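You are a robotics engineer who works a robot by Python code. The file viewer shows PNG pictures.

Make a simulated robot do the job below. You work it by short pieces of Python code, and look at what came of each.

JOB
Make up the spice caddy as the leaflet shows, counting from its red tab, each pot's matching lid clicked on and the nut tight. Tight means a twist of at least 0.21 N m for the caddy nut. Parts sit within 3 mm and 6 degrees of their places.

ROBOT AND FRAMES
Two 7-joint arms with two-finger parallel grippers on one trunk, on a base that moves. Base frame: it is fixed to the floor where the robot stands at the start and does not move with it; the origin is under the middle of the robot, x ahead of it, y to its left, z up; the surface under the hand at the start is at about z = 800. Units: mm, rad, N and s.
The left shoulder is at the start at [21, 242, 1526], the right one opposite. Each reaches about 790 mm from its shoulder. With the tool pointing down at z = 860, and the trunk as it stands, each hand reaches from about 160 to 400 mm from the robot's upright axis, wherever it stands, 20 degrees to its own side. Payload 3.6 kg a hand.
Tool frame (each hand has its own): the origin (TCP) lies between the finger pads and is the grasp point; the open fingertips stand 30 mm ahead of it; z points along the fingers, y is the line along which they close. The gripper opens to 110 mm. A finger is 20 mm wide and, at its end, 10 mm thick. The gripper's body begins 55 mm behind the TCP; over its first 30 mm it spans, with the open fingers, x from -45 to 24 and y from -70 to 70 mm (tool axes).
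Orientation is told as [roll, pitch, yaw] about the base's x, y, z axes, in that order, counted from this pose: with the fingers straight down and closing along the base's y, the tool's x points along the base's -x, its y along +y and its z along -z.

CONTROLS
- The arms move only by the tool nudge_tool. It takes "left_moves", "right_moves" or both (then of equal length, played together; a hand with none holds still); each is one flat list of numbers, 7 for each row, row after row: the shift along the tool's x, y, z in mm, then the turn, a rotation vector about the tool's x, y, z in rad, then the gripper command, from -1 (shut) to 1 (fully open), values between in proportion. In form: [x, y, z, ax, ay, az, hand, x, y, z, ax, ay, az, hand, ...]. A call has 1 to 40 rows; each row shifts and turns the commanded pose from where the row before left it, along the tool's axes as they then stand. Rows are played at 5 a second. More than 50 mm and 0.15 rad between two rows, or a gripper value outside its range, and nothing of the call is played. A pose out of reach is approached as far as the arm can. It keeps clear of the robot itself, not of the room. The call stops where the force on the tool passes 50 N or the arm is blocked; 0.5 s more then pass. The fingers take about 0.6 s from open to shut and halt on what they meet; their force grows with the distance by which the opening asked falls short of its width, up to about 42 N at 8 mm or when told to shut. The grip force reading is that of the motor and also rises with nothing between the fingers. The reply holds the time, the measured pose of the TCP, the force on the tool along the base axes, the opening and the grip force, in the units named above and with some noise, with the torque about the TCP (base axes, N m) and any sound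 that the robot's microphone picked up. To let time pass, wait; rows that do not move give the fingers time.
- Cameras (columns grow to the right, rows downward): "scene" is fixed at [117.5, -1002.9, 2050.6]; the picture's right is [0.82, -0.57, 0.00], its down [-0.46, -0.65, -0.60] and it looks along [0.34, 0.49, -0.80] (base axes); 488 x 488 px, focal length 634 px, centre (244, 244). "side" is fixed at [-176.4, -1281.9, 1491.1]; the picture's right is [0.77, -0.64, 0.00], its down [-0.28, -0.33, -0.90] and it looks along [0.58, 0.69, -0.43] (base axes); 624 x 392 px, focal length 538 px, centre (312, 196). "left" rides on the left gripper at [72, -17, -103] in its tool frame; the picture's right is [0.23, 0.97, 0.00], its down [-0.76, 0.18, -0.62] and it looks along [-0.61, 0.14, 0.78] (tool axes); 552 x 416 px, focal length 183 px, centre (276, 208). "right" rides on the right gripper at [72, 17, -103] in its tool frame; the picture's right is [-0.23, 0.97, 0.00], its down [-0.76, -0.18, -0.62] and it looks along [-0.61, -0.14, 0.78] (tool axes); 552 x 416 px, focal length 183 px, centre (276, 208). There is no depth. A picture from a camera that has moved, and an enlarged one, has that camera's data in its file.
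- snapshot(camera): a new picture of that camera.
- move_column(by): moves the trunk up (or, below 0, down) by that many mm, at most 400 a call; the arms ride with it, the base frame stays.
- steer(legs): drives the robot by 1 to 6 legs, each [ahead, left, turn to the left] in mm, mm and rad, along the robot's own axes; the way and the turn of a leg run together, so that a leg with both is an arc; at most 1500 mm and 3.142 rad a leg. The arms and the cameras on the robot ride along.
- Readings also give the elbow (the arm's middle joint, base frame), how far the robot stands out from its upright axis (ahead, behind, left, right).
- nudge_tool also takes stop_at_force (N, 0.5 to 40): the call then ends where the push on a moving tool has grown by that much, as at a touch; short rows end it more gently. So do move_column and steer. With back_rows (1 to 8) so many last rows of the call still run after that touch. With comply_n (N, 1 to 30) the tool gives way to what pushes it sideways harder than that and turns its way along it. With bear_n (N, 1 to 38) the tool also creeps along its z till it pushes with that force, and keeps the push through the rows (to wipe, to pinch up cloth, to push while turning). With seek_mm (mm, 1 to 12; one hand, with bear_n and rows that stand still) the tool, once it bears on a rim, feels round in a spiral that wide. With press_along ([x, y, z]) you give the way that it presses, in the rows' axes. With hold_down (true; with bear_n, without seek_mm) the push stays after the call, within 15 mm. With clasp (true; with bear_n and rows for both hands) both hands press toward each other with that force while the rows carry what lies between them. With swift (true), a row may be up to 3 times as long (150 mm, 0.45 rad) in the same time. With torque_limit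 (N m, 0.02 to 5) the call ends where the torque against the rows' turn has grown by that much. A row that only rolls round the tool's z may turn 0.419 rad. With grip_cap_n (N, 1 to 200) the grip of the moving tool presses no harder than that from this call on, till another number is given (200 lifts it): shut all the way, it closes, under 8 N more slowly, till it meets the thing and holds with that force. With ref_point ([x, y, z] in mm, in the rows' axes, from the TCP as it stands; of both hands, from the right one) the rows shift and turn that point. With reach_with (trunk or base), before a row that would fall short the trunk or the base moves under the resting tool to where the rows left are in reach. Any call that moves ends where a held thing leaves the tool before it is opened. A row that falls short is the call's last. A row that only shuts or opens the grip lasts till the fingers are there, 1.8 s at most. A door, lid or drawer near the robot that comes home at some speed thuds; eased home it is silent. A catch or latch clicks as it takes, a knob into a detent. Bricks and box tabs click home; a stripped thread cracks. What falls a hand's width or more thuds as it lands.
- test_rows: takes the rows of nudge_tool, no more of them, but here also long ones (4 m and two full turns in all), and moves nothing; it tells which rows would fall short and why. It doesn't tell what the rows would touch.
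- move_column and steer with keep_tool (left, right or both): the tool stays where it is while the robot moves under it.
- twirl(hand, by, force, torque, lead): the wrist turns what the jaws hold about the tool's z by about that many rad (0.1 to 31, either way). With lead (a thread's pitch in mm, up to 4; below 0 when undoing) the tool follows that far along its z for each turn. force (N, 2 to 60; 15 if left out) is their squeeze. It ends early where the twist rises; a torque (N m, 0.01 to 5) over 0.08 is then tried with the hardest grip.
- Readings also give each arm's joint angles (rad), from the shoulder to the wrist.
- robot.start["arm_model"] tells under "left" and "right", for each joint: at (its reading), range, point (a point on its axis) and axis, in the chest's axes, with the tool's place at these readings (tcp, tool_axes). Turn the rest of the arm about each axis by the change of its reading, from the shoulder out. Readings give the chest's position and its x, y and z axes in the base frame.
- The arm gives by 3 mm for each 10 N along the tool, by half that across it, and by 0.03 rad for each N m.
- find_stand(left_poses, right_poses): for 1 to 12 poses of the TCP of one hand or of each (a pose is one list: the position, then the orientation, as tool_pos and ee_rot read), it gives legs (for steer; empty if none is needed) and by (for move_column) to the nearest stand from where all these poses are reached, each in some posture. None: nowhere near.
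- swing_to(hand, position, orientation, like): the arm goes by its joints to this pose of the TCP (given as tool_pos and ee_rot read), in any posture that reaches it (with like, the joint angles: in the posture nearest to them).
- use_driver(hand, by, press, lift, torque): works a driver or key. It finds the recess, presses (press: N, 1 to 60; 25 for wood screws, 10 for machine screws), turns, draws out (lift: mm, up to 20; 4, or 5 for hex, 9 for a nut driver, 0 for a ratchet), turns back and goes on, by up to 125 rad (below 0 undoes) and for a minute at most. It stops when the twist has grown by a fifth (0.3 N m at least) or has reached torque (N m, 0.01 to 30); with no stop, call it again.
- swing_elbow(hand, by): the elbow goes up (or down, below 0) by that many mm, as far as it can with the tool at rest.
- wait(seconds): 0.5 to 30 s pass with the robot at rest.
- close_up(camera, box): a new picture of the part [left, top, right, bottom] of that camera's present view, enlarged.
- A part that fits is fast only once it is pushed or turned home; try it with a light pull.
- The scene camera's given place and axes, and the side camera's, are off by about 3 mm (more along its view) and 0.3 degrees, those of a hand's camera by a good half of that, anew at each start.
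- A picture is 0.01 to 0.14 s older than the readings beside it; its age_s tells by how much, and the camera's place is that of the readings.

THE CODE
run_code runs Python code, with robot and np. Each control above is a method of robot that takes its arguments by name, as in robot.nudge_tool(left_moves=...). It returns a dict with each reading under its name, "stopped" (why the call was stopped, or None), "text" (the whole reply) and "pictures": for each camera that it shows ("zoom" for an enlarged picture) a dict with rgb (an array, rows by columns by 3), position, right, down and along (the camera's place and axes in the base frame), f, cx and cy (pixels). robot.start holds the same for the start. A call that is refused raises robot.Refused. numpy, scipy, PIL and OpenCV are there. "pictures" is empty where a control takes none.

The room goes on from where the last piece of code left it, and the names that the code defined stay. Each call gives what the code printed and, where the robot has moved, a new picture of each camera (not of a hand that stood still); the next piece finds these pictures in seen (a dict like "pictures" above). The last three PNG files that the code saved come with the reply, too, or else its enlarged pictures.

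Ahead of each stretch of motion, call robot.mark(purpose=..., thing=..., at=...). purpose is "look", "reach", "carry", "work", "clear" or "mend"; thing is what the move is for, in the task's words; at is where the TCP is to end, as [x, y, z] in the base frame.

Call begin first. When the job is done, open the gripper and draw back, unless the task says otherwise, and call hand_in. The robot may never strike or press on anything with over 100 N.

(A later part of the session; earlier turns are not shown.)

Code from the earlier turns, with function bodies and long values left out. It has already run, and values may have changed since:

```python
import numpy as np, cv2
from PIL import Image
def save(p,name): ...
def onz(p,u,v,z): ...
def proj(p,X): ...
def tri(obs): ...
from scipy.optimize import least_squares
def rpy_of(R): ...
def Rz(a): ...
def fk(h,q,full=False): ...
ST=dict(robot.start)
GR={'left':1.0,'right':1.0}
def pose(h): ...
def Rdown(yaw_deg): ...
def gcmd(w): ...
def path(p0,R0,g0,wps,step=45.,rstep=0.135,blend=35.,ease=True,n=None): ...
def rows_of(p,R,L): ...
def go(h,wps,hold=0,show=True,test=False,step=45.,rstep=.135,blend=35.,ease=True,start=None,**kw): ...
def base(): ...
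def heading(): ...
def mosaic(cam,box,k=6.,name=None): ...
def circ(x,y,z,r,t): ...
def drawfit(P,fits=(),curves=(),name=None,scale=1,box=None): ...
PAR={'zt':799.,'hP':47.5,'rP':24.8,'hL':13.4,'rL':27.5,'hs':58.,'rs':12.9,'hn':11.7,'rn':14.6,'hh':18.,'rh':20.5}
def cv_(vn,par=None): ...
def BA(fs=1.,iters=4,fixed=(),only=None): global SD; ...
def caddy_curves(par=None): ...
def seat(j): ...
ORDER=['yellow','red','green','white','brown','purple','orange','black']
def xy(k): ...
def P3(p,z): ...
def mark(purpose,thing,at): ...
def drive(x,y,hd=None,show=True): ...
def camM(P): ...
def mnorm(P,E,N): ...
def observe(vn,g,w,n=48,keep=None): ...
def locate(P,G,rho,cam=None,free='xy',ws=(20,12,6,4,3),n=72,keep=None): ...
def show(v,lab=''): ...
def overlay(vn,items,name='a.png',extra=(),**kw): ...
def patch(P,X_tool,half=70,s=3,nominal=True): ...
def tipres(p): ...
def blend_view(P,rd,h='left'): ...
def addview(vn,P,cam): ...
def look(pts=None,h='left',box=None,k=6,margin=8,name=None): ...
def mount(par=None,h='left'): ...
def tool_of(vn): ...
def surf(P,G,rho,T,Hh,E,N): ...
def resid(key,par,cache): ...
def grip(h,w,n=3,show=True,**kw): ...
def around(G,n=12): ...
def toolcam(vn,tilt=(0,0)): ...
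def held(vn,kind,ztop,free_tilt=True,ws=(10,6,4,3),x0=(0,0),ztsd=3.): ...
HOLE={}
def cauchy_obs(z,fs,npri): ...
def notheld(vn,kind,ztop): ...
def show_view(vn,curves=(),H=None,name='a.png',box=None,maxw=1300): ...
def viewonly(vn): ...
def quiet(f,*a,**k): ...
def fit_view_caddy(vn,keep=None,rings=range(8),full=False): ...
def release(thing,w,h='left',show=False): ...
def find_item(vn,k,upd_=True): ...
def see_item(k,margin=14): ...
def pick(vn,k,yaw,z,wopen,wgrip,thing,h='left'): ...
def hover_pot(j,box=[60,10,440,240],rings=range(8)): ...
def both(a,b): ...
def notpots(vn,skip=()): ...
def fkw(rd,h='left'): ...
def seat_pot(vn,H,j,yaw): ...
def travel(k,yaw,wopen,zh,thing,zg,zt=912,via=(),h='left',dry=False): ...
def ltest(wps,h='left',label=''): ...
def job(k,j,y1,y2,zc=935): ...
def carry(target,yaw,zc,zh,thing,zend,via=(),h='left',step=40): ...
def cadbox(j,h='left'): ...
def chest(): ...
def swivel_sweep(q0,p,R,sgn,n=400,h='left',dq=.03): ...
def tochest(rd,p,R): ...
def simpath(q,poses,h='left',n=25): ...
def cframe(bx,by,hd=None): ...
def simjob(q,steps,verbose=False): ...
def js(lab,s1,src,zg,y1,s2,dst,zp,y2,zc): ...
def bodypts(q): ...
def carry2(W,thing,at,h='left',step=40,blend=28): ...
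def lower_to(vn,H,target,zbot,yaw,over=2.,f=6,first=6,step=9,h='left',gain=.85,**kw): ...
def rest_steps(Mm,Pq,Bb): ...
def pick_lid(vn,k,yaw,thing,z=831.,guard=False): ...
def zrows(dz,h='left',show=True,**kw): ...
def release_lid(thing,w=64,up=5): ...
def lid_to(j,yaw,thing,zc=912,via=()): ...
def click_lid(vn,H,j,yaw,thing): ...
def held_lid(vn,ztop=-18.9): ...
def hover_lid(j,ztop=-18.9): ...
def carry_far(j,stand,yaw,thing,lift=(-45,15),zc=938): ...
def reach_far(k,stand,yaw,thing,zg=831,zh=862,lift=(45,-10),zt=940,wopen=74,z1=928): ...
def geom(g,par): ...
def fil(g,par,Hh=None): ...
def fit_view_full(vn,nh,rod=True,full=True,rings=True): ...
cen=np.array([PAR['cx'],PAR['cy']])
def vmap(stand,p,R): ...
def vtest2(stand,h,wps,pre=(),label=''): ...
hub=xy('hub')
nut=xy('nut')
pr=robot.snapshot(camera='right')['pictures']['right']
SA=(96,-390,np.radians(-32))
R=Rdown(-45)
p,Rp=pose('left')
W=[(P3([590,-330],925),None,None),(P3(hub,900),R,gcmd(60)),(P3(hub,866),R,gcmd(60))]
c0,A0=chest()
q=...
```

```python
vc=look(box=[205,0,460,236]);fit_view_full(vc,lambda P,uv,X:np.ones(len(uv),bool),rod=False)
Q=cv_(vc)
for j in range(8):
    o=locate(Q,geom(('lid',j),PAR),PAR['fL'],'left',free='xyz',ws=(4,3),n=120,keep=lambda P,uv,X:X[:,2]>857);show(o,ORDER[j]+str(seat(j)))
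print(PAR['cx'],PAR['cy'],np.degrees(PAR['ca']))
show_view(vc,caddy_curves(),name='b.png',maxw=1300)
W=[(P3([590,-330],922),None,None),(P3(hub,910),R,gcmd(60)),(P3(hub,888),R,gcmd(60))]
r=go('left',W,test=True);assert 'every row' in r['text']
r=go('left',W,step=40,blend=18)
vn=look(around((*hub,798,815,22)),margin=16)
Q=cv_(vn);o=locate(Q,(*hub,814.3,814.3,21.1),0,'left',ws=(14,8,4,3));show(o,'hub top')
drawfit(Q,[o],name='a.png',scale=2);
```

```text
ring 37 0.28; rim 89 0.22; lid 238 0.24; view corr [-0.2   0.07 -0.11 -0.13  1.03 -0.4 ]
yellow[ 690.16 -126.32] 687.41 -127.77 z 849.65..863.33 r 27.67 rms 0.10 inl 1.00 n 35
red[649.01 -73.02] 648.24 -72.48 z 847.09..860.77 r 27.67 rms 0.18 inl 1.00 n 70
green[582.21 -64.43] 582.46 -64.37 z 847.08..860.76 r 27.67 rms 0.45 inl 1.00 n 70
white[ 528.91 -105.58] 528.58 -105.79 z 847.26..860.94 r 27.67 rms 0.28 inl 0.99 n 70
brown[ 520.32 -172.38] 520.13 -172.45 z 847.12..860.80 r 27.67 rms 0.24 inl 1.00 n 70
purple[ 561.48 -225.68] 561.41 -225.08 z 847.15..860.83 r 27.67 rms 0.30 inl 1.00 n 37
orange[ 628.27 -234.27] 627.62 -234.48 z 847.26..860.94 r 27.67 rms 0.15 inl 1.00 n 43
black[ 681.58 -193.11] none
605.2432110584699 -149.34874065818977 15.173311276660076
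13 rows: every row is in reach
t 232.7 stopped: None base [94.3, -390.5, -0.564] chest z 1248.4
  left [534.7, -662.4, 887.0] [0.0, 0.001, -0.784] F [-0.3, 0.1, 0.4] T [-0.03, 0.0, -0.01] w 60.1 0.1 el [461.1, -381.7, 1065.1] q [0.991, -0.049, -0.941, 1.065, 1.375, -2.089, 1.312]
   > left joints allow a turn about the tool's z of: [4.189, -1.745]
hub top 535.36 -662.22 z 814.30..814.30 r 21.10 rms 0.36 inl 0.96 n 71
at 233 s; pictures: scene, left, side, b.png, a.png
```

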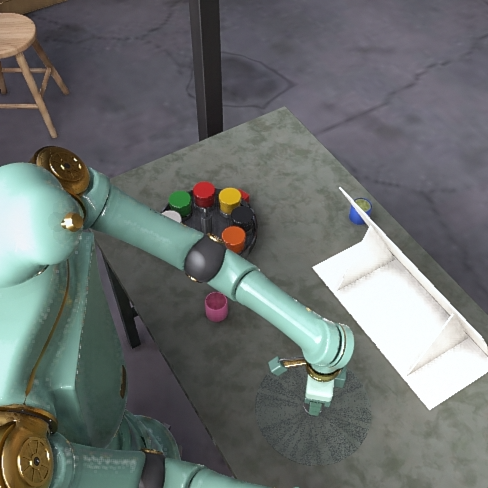

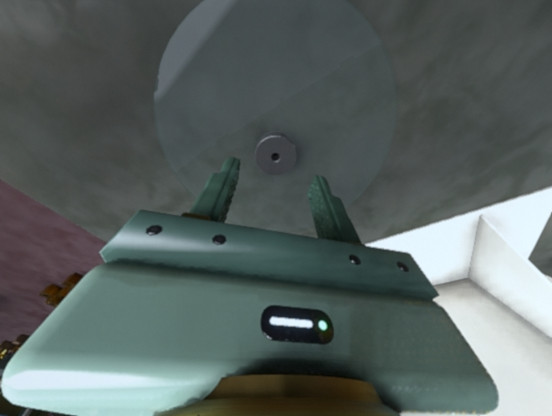

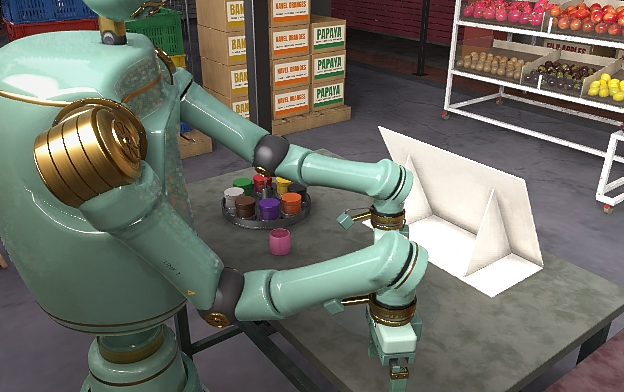

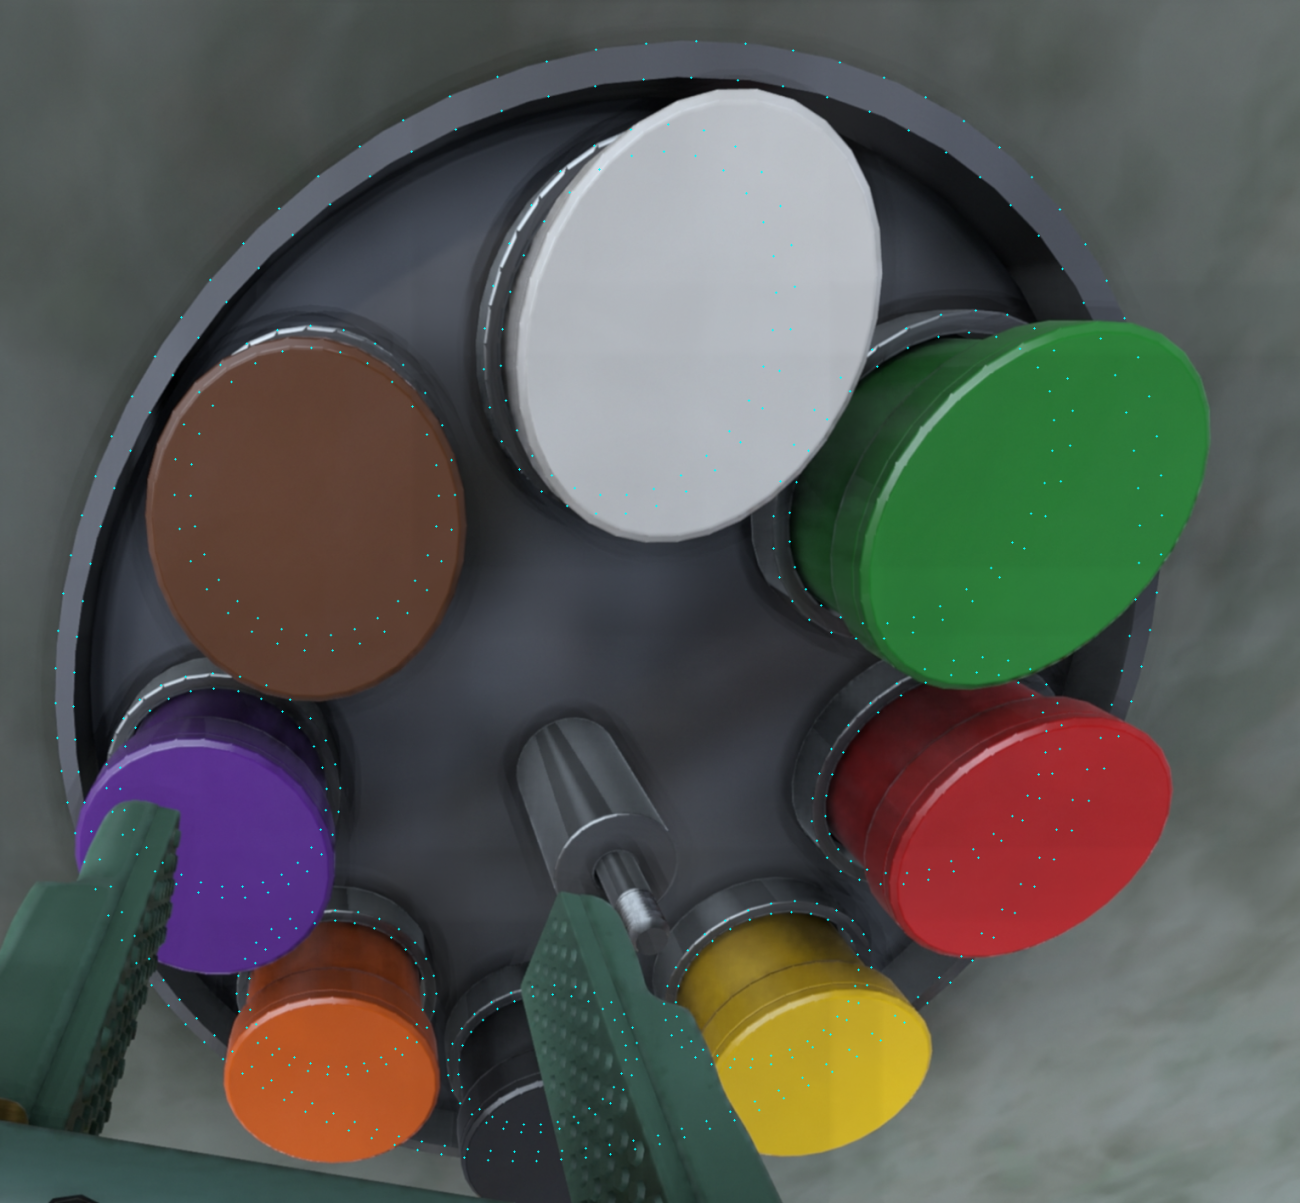

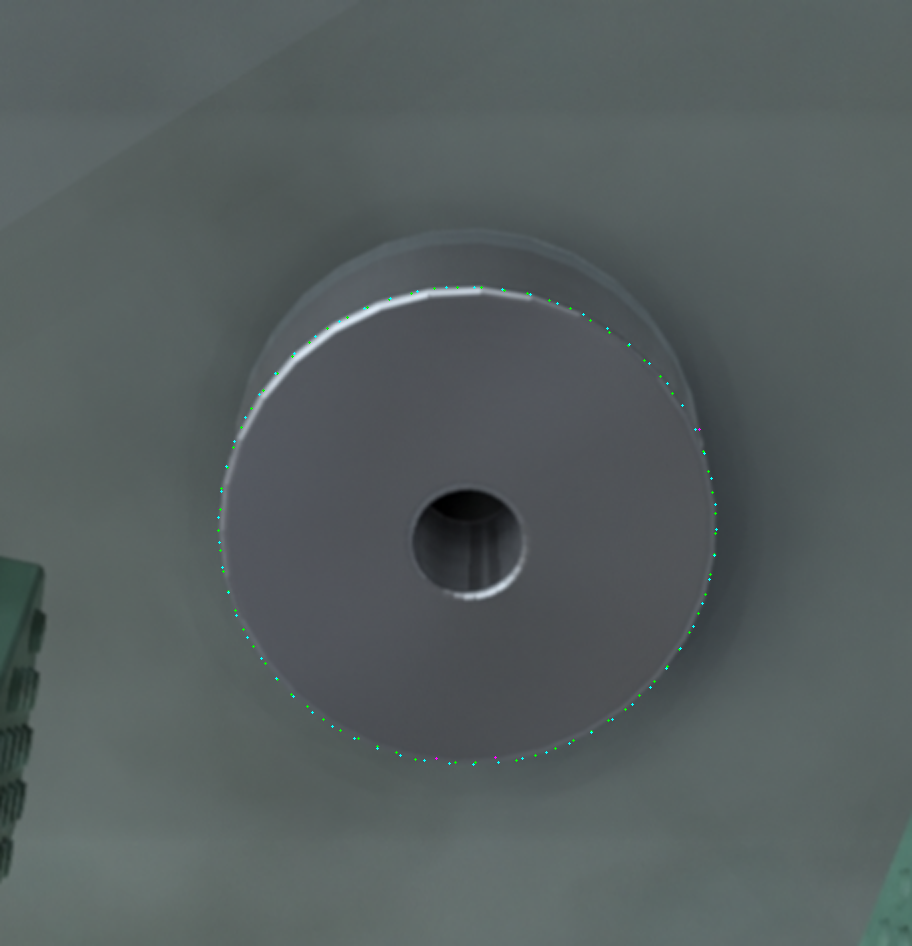

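```python
for v_,j in(('w37',0),('w39',0),('w40',0),('w30',0),('w39',5),('w40',5)):
    o=locate(cv_(v_),geom(('lid',j),PAR),PAR['fL'],'left',free='xyz',ws=(4,3),n=120,keep=lambda P,uv,X:X[:,2]>857);show(o,v_+ORDER[j]+str(seat(j)))
ms=mosaic('side',[215,165,319,230],name='b.png');addview('side3',ms,'side');Qs=cv_('side3')
drawfit(Qs,curves=[circ(*seat(j),860.7,27.2,np.linspace(0,6.28,40)) for j in range(8)],name='b.png',scale=2)
for w in(6,3):
    observe(vn,('top','hub'),w,n=72);quiet(BA,1.5,2,only=lambda n:n.startswith('v_%s_'%vn) or n in('hubx','huby'))
quiet(BA,1,2);hub=xy('hub');Q=cv_(vn);zh=PAR['zt']+PAR['hh']
o=locate(Q,(*hub,zh,zh,4.7),0,None,free='xyr',ws=(5,3));show(o,'hole')
o=locate(Q,(*hub,PAR['zt'],zh,PAR['rh']),0.3,'left',free='xyb',ws=(4,3),n=120);show(o,'hub')
p0,R0_=tool_of(vn);print(p0,hub,zh,PAR['rh'],PAR['zt'])
```

```text
w37yellow[ 690.16 -126.32] 690.74 -127.04 z 846.89..860.57 r 27.67 rms 0.33 inl 1.00 n 106
w39yellow[ 690.16 -126.32] 689.96 -126.74 z 847.59..861.27 r 27.67 rms 0.28 inl 1.00 n 70
w40yellow[ 690.16 -126.32] 689.99 -126.78 z 847.54..861.22 r 27.67 rms 0.21 inl 1.00 n 70
w30yellow[ 690.16 -126.32] 689.19 -126.62 z 847.79..861.47 r 27.67 rms 0.11 inl 1.00 n 18
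w39purple[ 561.48 -225.68] 561.38 -225.52 z 846.35..860.03 r 27.67 rms 0.15 inl 1.00 n 36
w40purple[ 561.48 -225.68] 561.32 -225.48 z 846.39..860.07 r 27.67 rms 0.17 inl 1.00 n 37
hole 534.43 -661.92 z 814.36..814.36 r 4.60 rms 0.16 inl 1.00 n 72
hub 534.36 -661.84 z 798.55..814.67 r 21.07 rms 0.25 inl 0.95 n 128
[ 534.73 -661.6   887.4 ] [ 534.41 -661.88] 814.3562033195522 21.069871016175966 798.5513692102269
at 233 s; pictures: b.png
```

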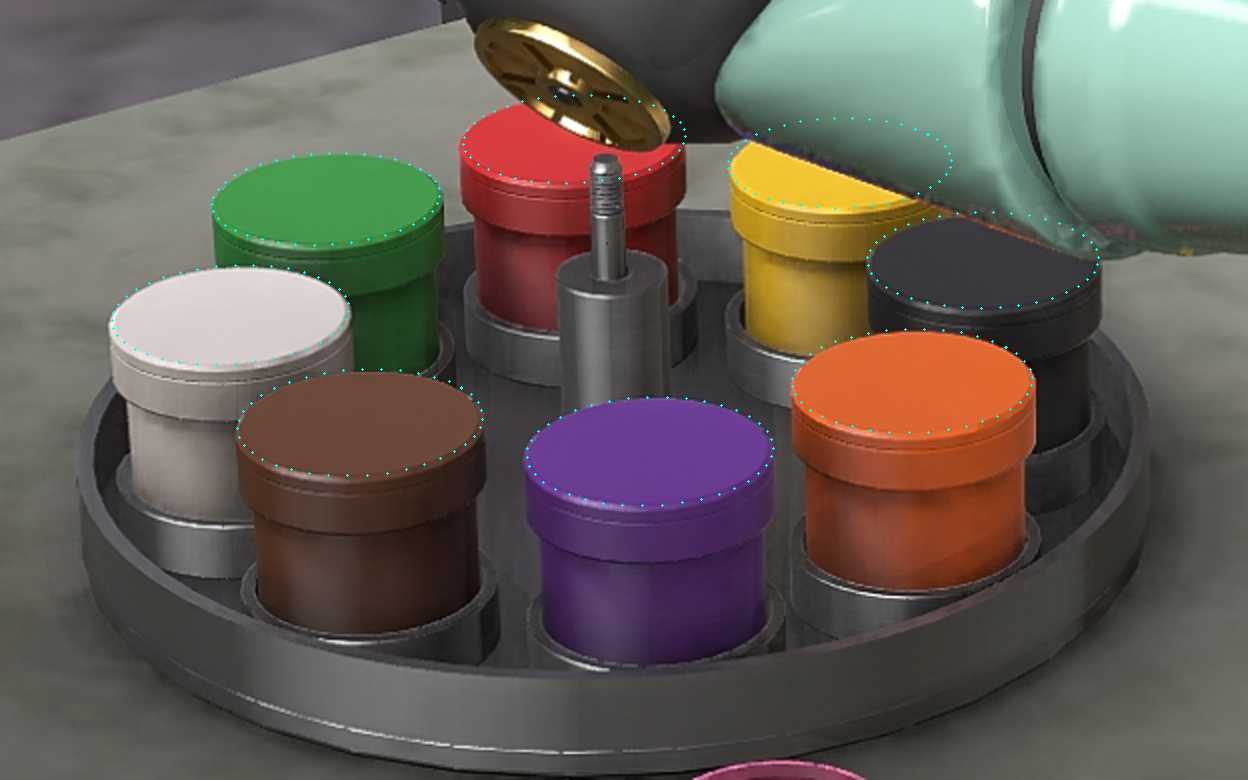

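```python
R=Rdown(-45);mark('reach','cover',P3(hub,835));c=hub
go('left',[(P3(c,862),R,gcmd(58)),(P3(c,835),R,gcmd(56))],start=(p0,R0_),step=20,blend=6)
r=grip('left',30);assert 37<ST['left_grip_width']<44
p,Rp=pose('left')
if carry2([(P3(p,900),Rp,None),(P3([560,-480],952),R,None),(P3(cen,952),R,None),(P3(cen,939),R,None)],'cover',P3(cen,901),step=32,blend=30):
    vn=look(box=[140,0,410,228]);HOLE['h']=4.6;H=held(vn,'h',-20.6,ws=(10,6,4,3))
    show_view(vn,caddy_curves(),H,maxw=1300)
```

```text
t 234.0 stopped: None base [94.3, -390.6, -0.564] chest z 1248.5
  left [534.6, -662.7, 834.9] [0.0, 0.002, -0.784] F [-1.0, 0.2, -1.1] T [0.01, 0.01, 0.01] w 56.7 0.2 el [450.7, -387.3, 1056.5] q [0.958, -0.084, -0.976, 0.902, 1.234, -1.864, 1.147]
   > left joints allow a turn about the tool's z of: [4.189, -1.92]
t 235.2 stopped: None base [94.3, -390.6, -0.564] chest z 1248.5
  left [534.5, -662.5, 835.0] [0.001, 0.0, -0.785] F [0.7, -0.5, 2.7] T [0.04, -0.07, -0.02] w 40.2 41.8 el [450.7, -387.3, 1056.5] q [0.956, -0.082, -0.977, 0.904, 1.232, -1.866, 1.148]
   > left joints allow a turn about the tool's z of: [4.189, -1.92]
20 rows: every row is in reach
t 239.6 stopped: None base [94.3, -390.6, -0.564] chest z 1248.6
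  left [605.5, -150.0, 938.8] [0.001, -0.002, -0.787] F [0.1, -0.1, -2.3] T [0.02, -0.03, 0.02] w 40.2 41.7 el [390.3, 45.6, 1118.8] q [-0.38, 1.098, 0.396, 2.058, 1.82, -2.03, 0.719]
   > left joints allow a turn about the tool's z of: [4.014, -2.269]
held h top [-0.41 -0.01 20.38] bottom [-0.32 -0.04 36.19] tilt deg [-0.1   0.33] rms 0.86 inl 0.84 n 111
at 240 s; pictures: scene, left, side, a.png
```

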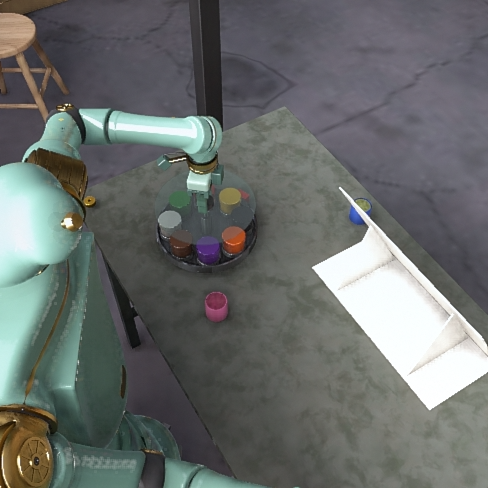

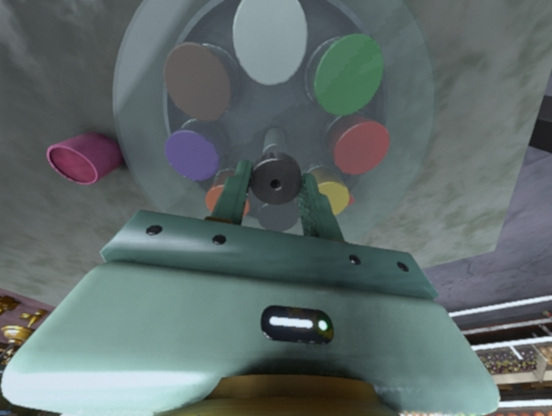

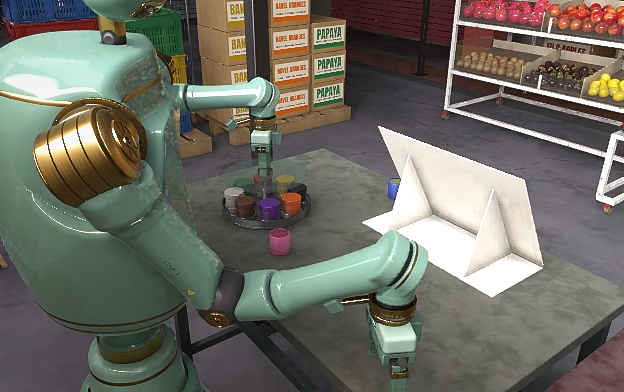

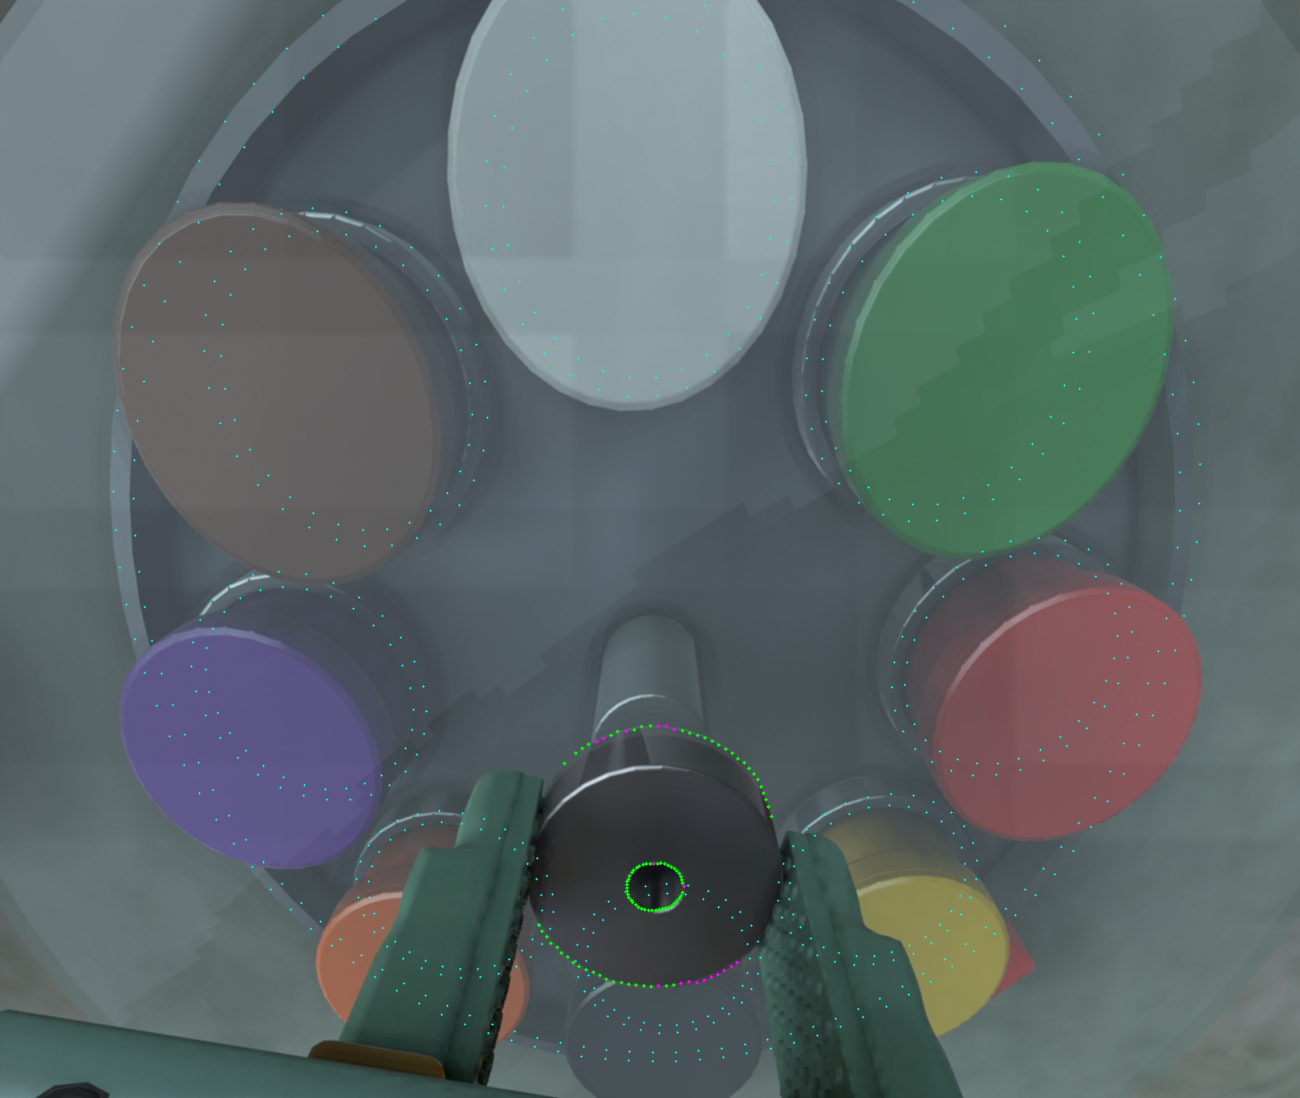

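```python
Qt=toolcam(vn)
o=locate(Qt,(0,0,-20.5,-20.5,PAR['rh']),0,'left',free='xyz',ws=(8,4,3),n=120);show(o,'hub top')
o=locate(Qt,(0,0,-20.5,-20.5,4.6),0,None,free='xy',ws=(8,4,3));show(o,'hole')
fit_view_full(vn,notheld(vn,'h',-20.4),rod=False)
cen=np.array([PAR['cx'],PAR['cy']]);p0,R0_=tool_of(vn);print(p0,rpy_of(R0_)*1000,'hub bottom',p0+R0_@H['bot'],'rod',cen)
r=lower_to(vn,H,cen,864.0,-45,over=2,f=6,first=4,step=6,gain=.95)
p,R=pose('left');print('hub bottom',p+R@H['bot'])
```

```text
hub top 0.69 0.05 z -21.26..-21.26 r 21.07 rms 0.58 inl 0.78 n 74
hole 0.46 0.01 z -20.50..-20.50 r 4.60 rms 0.45 inl 0.93 n 71
ring 12 0.23; rim 52 0.12; lid 220 0.15; view corr [ 0.83 -0.28 -0.39  0.25  0.88 -0.47]
[ 605.44 -149.03  939.28] [   0.42   -1.81 -785.63] hub bottom [ 605.69 -149.32  903.1 ] rod [ 605.26 -149.38]
correction [-0.37 -0.08] end z 900.1874923754863
t 241.5 stopped: stopped in row 7 (left hand): the force on the tool changed by as much as was asked; the commanded pose now lies on the row's line, as far along as the tool got base [94.3, -390.6, -0.564] chest z 1248.6
  left [604.5, -149.5, 915.7] [-0.001, -0.001, -0.782] F [0.4, 0.8, -2.9] T [-0.02, 0.01, 0.02] w 40.2 42.1 el [384.1, 43.2, 1103.6] q [-0.353, 1.054, 0.333, 2.025, 1.738, -1.988, 0.67]
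   > left joints allow a turn about the tool's z of: [3.84, -2.269]
   > stopped in row 7 (left hand): the force on the tool changed by as much as was asked; the commanded pose now lies on the row's line, as far along as the tool got
hub bottom [ 604.7  -149.81  879.51]
at 241 s; pictures: scene, left, side
```

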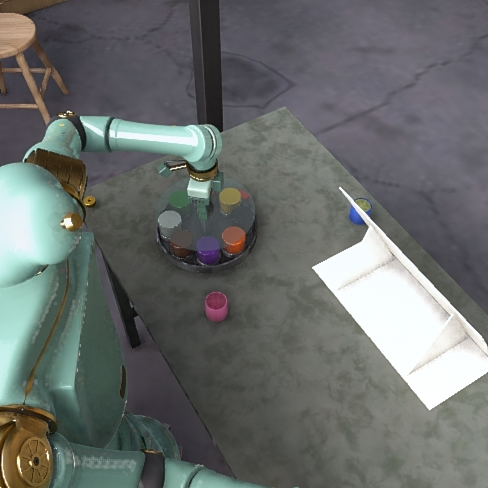

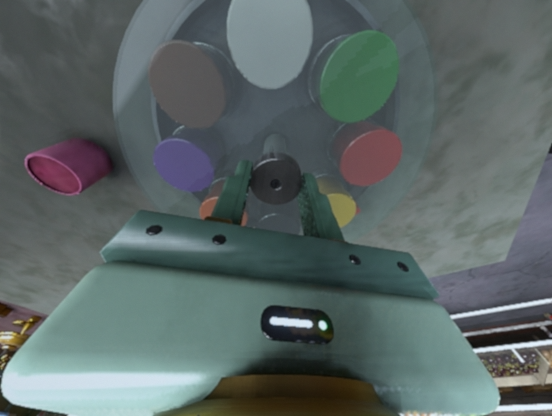

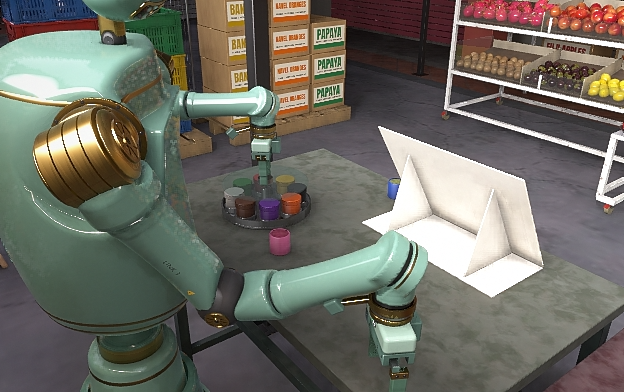

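```python
vn=look(box=[140,0,410,228]);H=held(vn,'h',-20.4,x0=(.4,0),ws=(6,4,3))
fit_view_full(vn,notheld(vn,'h',-20.4),rod=False,full=False)
p0,R0_=tool_of(vn);print(p0,rpy_of(R0_)*1000,'hub bottom',p0+R0_@H['bot'],'top',p0+R0_@H['top'],'rod',cen)
Q=cv_(vn);u,v=proj(Q,p0+R0_@H['top'])
im=drawfit(Q,curves=[circ(*cen,893.8,3,np.linspace(0,6.28,16))],scale=4,box=(u-110,v-110,u+110,v+90));Image.fromarray((255*(im/255.)**.6).astype(np.uint8)).save('a.png')
ms=mosaic('side',[215,150,319,215],name='b.png')
```

```text
held h top [-0.76  0.09 21.04] bottom [-0.62  0.05 36.82] tilt deg [-0.15  0.51] rms 0.48 inl 0.86 n 108
rim 35 0.19; lid 215 0.16; view corr [-0.25 -0.11  0.37 -0.8  -0.46 -0.12]
[ 605.01 -148.82  915.91] [  -0.52   -2.1  -784.  ] hub bottom [ 605.53 -149.29  879.09] top [ 605.64 -149.33  894.87] rod [ 605.26 -149.38]
at 241 s; pictures: a.png, b.png
```

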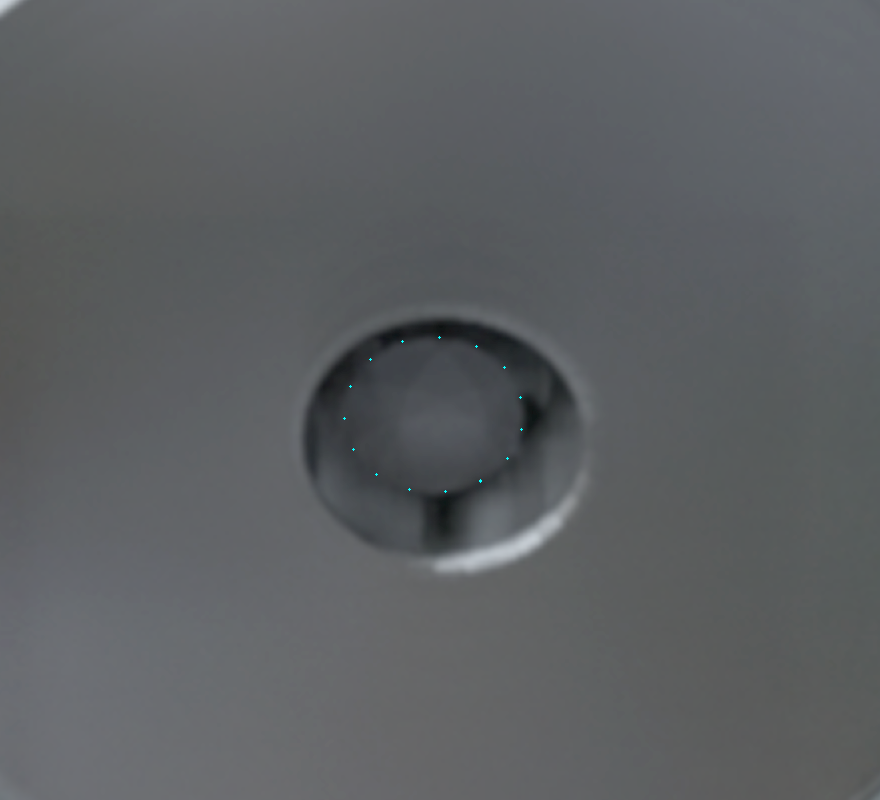

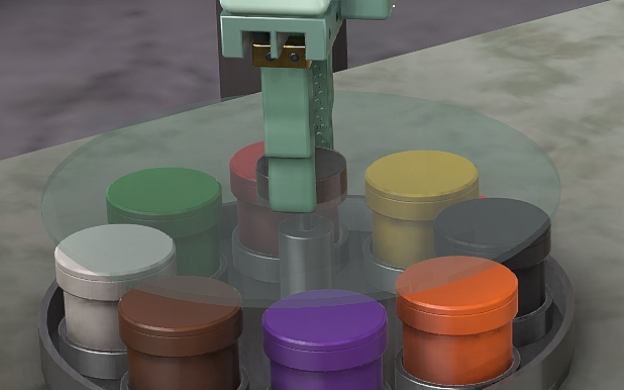

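```python
r=lower_to(vn,H,cen,864.0,-45,over=2,f=8,first=4,step=4,gain=1.)
p,R=pose('left');print('hub bottom',p+R@H['bot'])
```

```text
correction [-0.23 -0.15] end z 900.8216921990326
t 242.8 stopped: None base [94.3, -390.5, -0.564] chest z 1248.7
  left [604.2, -149.1, 900.4] [0.002, 0.002, -0.782] F [2.1, 0.0, 0.4] T [0.0, -0.1, 0.01] w 40.2 42.1 el [383.2, 35.7, 1094.8] q [-0.332, 1.026, 0.29, 1.998, 1.686, -1.962, 0.641]
   > left joints allow a turn about the tool's z of: [3.665, -2.269]
hub bottom [ 604.68 -149.4   863.58]
at 243 s; pictures: scene, left, side
```

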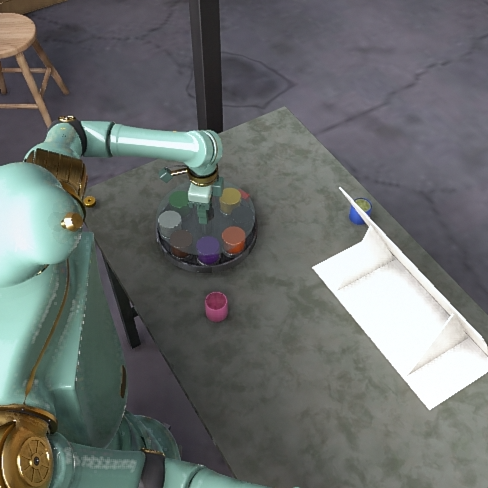

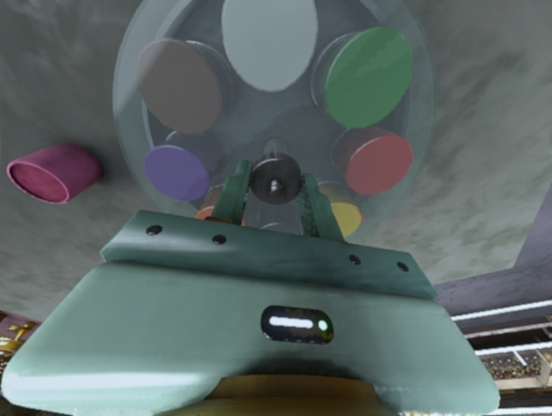

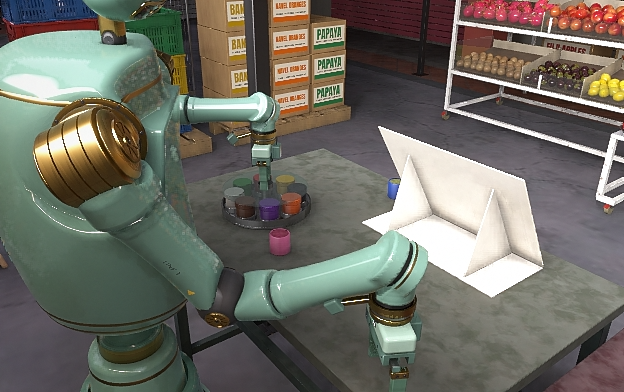

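```python
release('cover',54)
nut=xy('nut');p,Rp=pose('left');R=Rdown(-15)
W=[(P3(p,936),Rp,GR['left']),(P3([500,-20],925),None,None),(P3(nut,895),R,gcmd(48)),(P3(nut,864),R,gcmd(48))]
r=go('left',W,test=True,blend=12);assert 'every row' in r['text']
mark('reach','nut',P3(nut,831))
r=go('left',W,step=40,blend=12)
vn=look(around((*nut,798,815,16)),margin=16)
overlay(vn,['nut'],scale=2);
```

```text
10 rows: every row is in reach
t 246.3 stopped: None base [94.3, -390.6, -0.564] chest z 1248.6
  left [408.0, 101.0, 863.9] [0.001, 0.0, -0.262] F [-0.4, -0.2, 0.6] T [-0.01, -0.03, -0.02] w 47.7 0.1 el [140.0, -10.8, 1047.4] q [-0.78, 0.251, 1.189, 1.915, 1.557, -2.019, 0.103]
   > left joints allow a turn about the tool's z of: [2.967, -2.793]
at 246 s; pictures: scene, left, side, a.png
```

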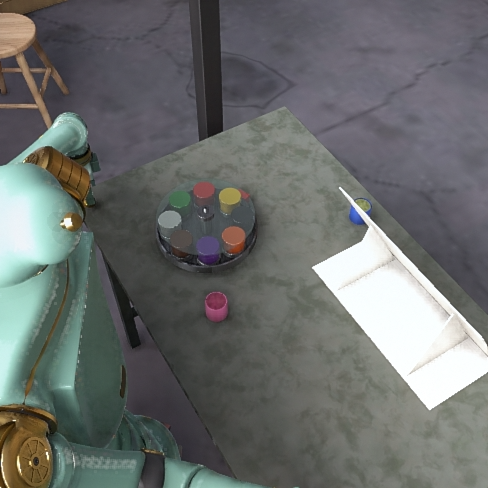

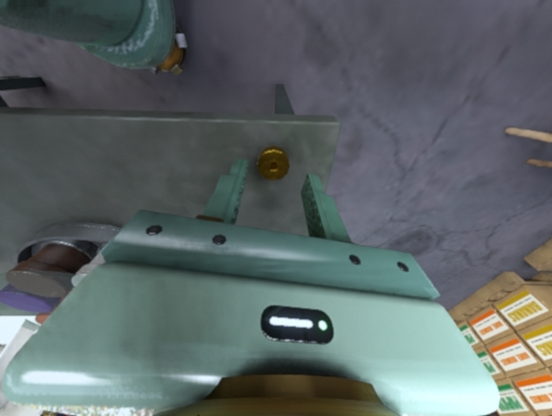

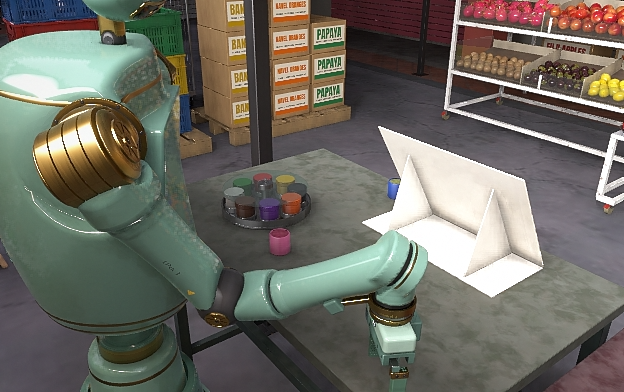

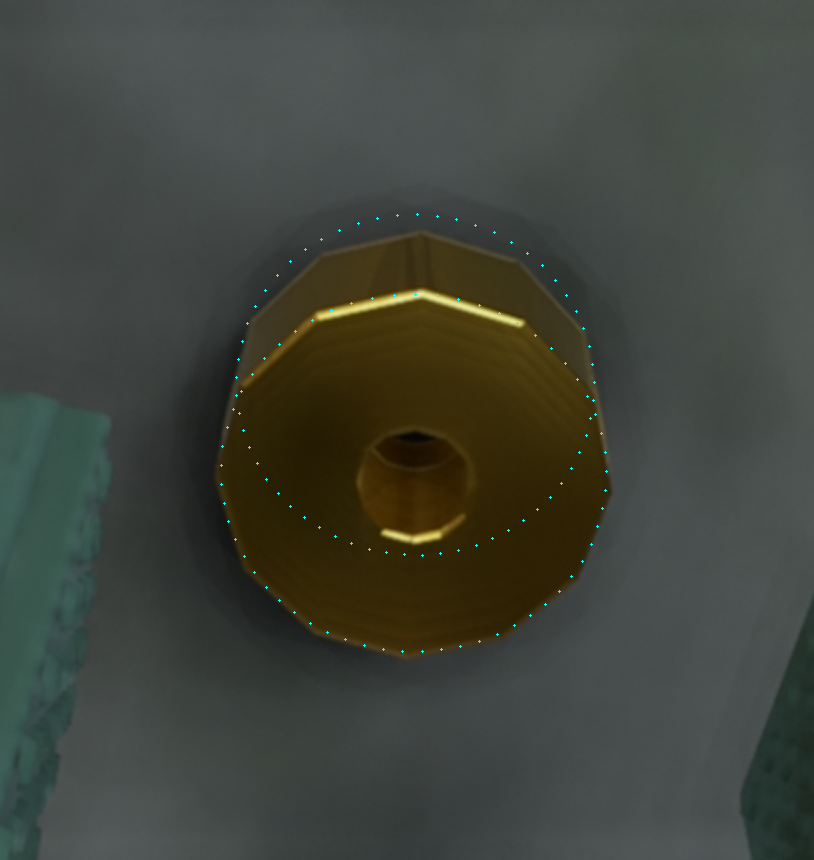

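```python
Q=cv_(vn)
top=np.array([(421,291),(524,322),(611,490),(578,578),(503,637),(405,658),(313,632),(245,568),(217,478),(240,386),(316,316)])/2.
bot=np.array([(421,232),(520,260),(586,330),(323,255),(249,323)])/2.
def gon(p,z): return circ(p[0],p[1],z,p[3],p[4]+np.arange(12)*np.pi/6)
def f(p):
    out=[]
    for pts_,z in((top,p[2]),(bot,PAR['zt'])):
        uv=proj(Q,gon(p,z))
        for e in pts_: out+=list(uv[np.linalg.norm(uv-e,axis=1).argmin()]-e)
    return out
best=min((least_squares(f,[*nut,811,15,a]) for a in np.linspace(0,.5,6)),key=lambda s:s.cost)
pn=best.x;print(pn,'h',pn[2]-PAR['zt'],'phi',np.degrees(pn[4])%30,'rms',np.sqrt(np.mean(best.fun**2)))
o=locate(Q,(pn[0],pn[1],pn[2],pn[2],4.3),0,None,free='xyr',ws=(5,3));show(o,'hole')
p0,R0_=tool_of(vn);print(p0,np.degrees(rpy_of(R0_)))
print(tri([(cv_('side'),132.5,352.5),(Q,414/2,485/2),(cv_('r0'),1100+1210,109)]))
# thread pitch from an early close view of the rod
Qr=cv_('w17');c0=Qr['position'][:2]-cen;c0/=np.linalg.norm(c0)
zs=np.arange(874,895,.04);ang=np.linspace(-1.3,1.3,140);a0=np.arctan2(c0[1],c0[0])
X=np.stack([cen[0]+3.9*np.cos(a0+ang)[None]+0*zs[:,None],cen[1]+3.9*np.sin(a0+ang)[None]+0*zs[:,None],zs[::-1,None]+0*ang[None]],-1)
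ims=[]
for v_ in('w17','w15','w4','w26'):
    Qr=cv_(v_);c0=Qr['position'][:2]-cen;a0=np.arctan2(c0[1],c0[0])
    X=np.stack([cen[0]+3.9*np.cos(a0+ang)[None]+0*zs[:,None],cen[1]+3.9*np.sin(a0+ang)[None]+0*zs[:,None],zs[::-1,None]+0*ang[None]],-1)
    uv=proj(Qr,X).astype(np.float32)-.5;im=cv2.remap(Qr['rgb'],uv[...,0],uv[...,1],cv2.INTER_CUBIC);ims.append(im)
    g=im[(zs[::-1]>882.5)&(zs[::-1]<891)].astype(float).mean(2);g-=cv2.GaussianBlur(g,(1,0),sigmaX=1,sigmaY=25);Fq=np.abs(np.fft.rfft(g*np.hanning(len(g))[:,None],4096,axis=0)).mean(1);fr=np.fft.rfftfreq(4096,.04);m=(fr>.4)&(fr<2);print(v_,'pitch',1/fr[m][Fq[m].argmax()])
Image.fromarray(np.hstack(ims)).save('a.png')
```

```text
[408.36  99.21 810.88  15.35  -0.07] h 12.336520491417446 phi 25.770021027046212 rms 0.6700400622060388
hole 408.33 99.10 z 810.88..810.88 r 4.34 rms 0.31 inl 0.92 n 72
[408.15 101.47 862.95] [  0.13  -0.02 -15.  ]
(array([406.28,  99.16, 815.33]), [0.4, 0.2, 0.3])
w17 pitch 1.2506870229007634
w15 pitch 1.2506870229007634
w4 pitch 1.2412121212121212
w26 pitch 1.2506870229007634
at 246 s; pictures: a.png
```

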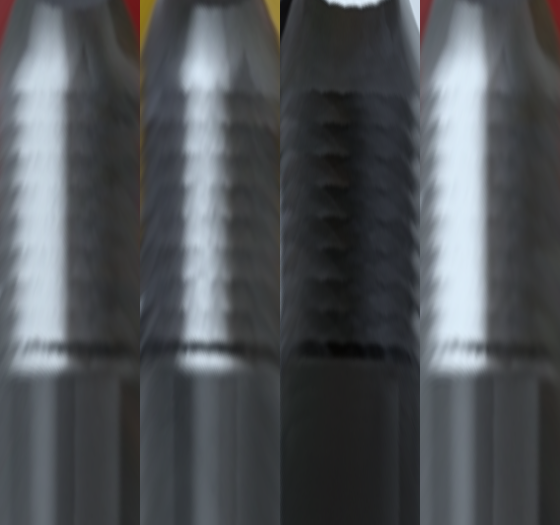

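```python
def bright(P,X,half=50,s=6,g=.55,curves=()):
    u,v=proj(P,X);im=drawfit(P,curves=curves,scale=s,box=(u-half,v-half,u+half,v+half));im=(255*(im/255.)**g).astype(np.uint8);return cv2.resize(im,(560,560))
def f2(p):
    out=[]
    for pts_,z in((top,815.2),(bot,p[2])):
        uv=proj(Q,gon(p,z))
        for e in pts_: out+=list(uv[np.linalg.norm(uv-e,axis=1).argmin()]-e)
    return out
s2=least_squares(f2,[406.3,99.2,803,15,pn[4]]);pn2=s2.x;print(pn2,np.sqrt(np.mean(s2.fun**2)))
C=[gon(pn2,815.2),gon(pn2,pn2[2])]
Image.fromarray(np.hstack([bright(cv_('side'),[*nut,808],45,curves=C),bright(cv_('scene'),[*nut,808],45,curves=C)])).save('a.png')
```

```text
[406.29  99.33 803.2   14.93  -0.07] 0.67004006220606
at 246 s; pictures: a.png
```

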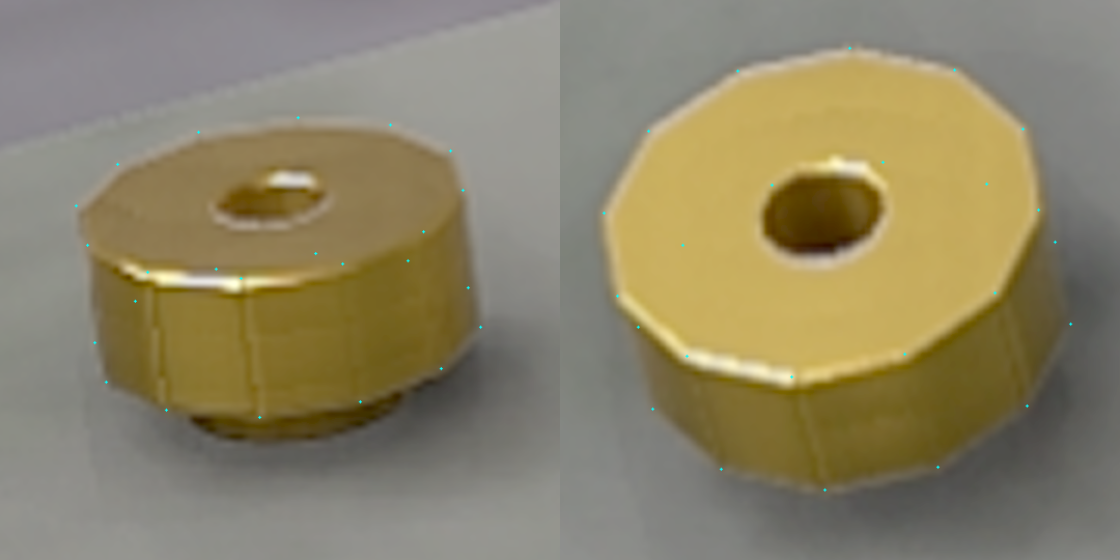

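```python
ZT=PAR['zt']
def f3(p):
    out=[]
    for pts_,z in((top,ZT+16+p[2]),(bot,ZT+4+p[2])):
        uv=proj(Q,gon([p[0],p[1],0,15.0,p[3]],z))
        for e in pts_: out+=list(uv[np.linalg.norm(uv-e,axis=1).argmin()]-e)
    return out+[p[2]/.5]
s3=least_squares(f3,[406.3,99.2,0,pn[4]]);print(s3.x,np.sqrt(np.mean(s3.fun**2)))
c=s3.x[:2];yn=np.degrees(s3.x[3])+15-30;print('yaw',yn)
R=Rdown(yn);p0,R0_=tool_of(vn);zg=833.5+s3.x[2];mark('reach','nut',P3(c,zg));c=c-.1*(c-p0[:2])
go('left',[(P3(c,850),R,gcmd(44)),(P3(c,zg),R,gcmd(42))],start=(p0,R0_),step=16,blend=6)
r=grip('left',23);assert 26<ST['left_grip_width']<31
p,Rp=pose('left');YN=30.;R=Rdown(YN)
W=[(P3(p,900),Rp,None),(P3([490,-10],950),None,None),(P3(cen,950),R,None),(P3(cen,937),R,None)]
if carry2(W,'nut',P3(cen,924),step=34,blend=24):
    vn=look(box=[140,0,410,228]);show_view(vn,caddy_curves(),maxw=1300)
```

```text
[406.6   99.31  -0.02  -0.07] 0.6610117329049696
yaw -19.228412712305342
t 247.7 stopped: None base [94.3, -390.6, -0.564] chest z 1248.6
  left [405.9, 99.1, 833.5] [0.001, 0.004, -0.336] F [0.1, 0.4, 0.0] T [0.02, 0.02, -0.01] w 42.6 0.1 el [143.9, -20.0, 1035.1] q [-0.73, 0.223, 1.148, 1.855, 1.456, -1.951, -0.052]
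   > left joints allow a turn about the tool's z of: [2.967, -5.585]
t 249.1 stopped: None base [94.3, -390.6, -0.564] chest z 1248.6
  left [405.7, 97.1, 834.3] [0.0, 0.004, -0.336] F [0.5, -0.1, -0.2] T [0.01, 0.01, 0.0] w 28.4 25.2 el [143.9, -20.0, 1035.1] q [-0.73, 0.223, 1.145, 1.857, 1.456, -1.951, -0.051]
   > left joints allow a turn about the tool's z of: [2.967, -5.585]
14 rows: every row is in reach
t 252.3 stopped: None base [94.3, -390.6, -0.564] chest z 1249.6
  left [605.7, -145.8, 938.6] [0.001, 0.0, 0.526] F [-0.5, 0.8, -0.4] T [-0.03, -0.01, 0.0] w 28.8 25.0 el [408.5, 59.2, 1177.8] q [-0.642, 1.293, 0.489, 2.051, 1.789, -1.721, 1.955]
   > left joints allow a turn about the tool's z of: [5.061, -1.047]
at 252 s; pictures: scene, left, side, a.png
```

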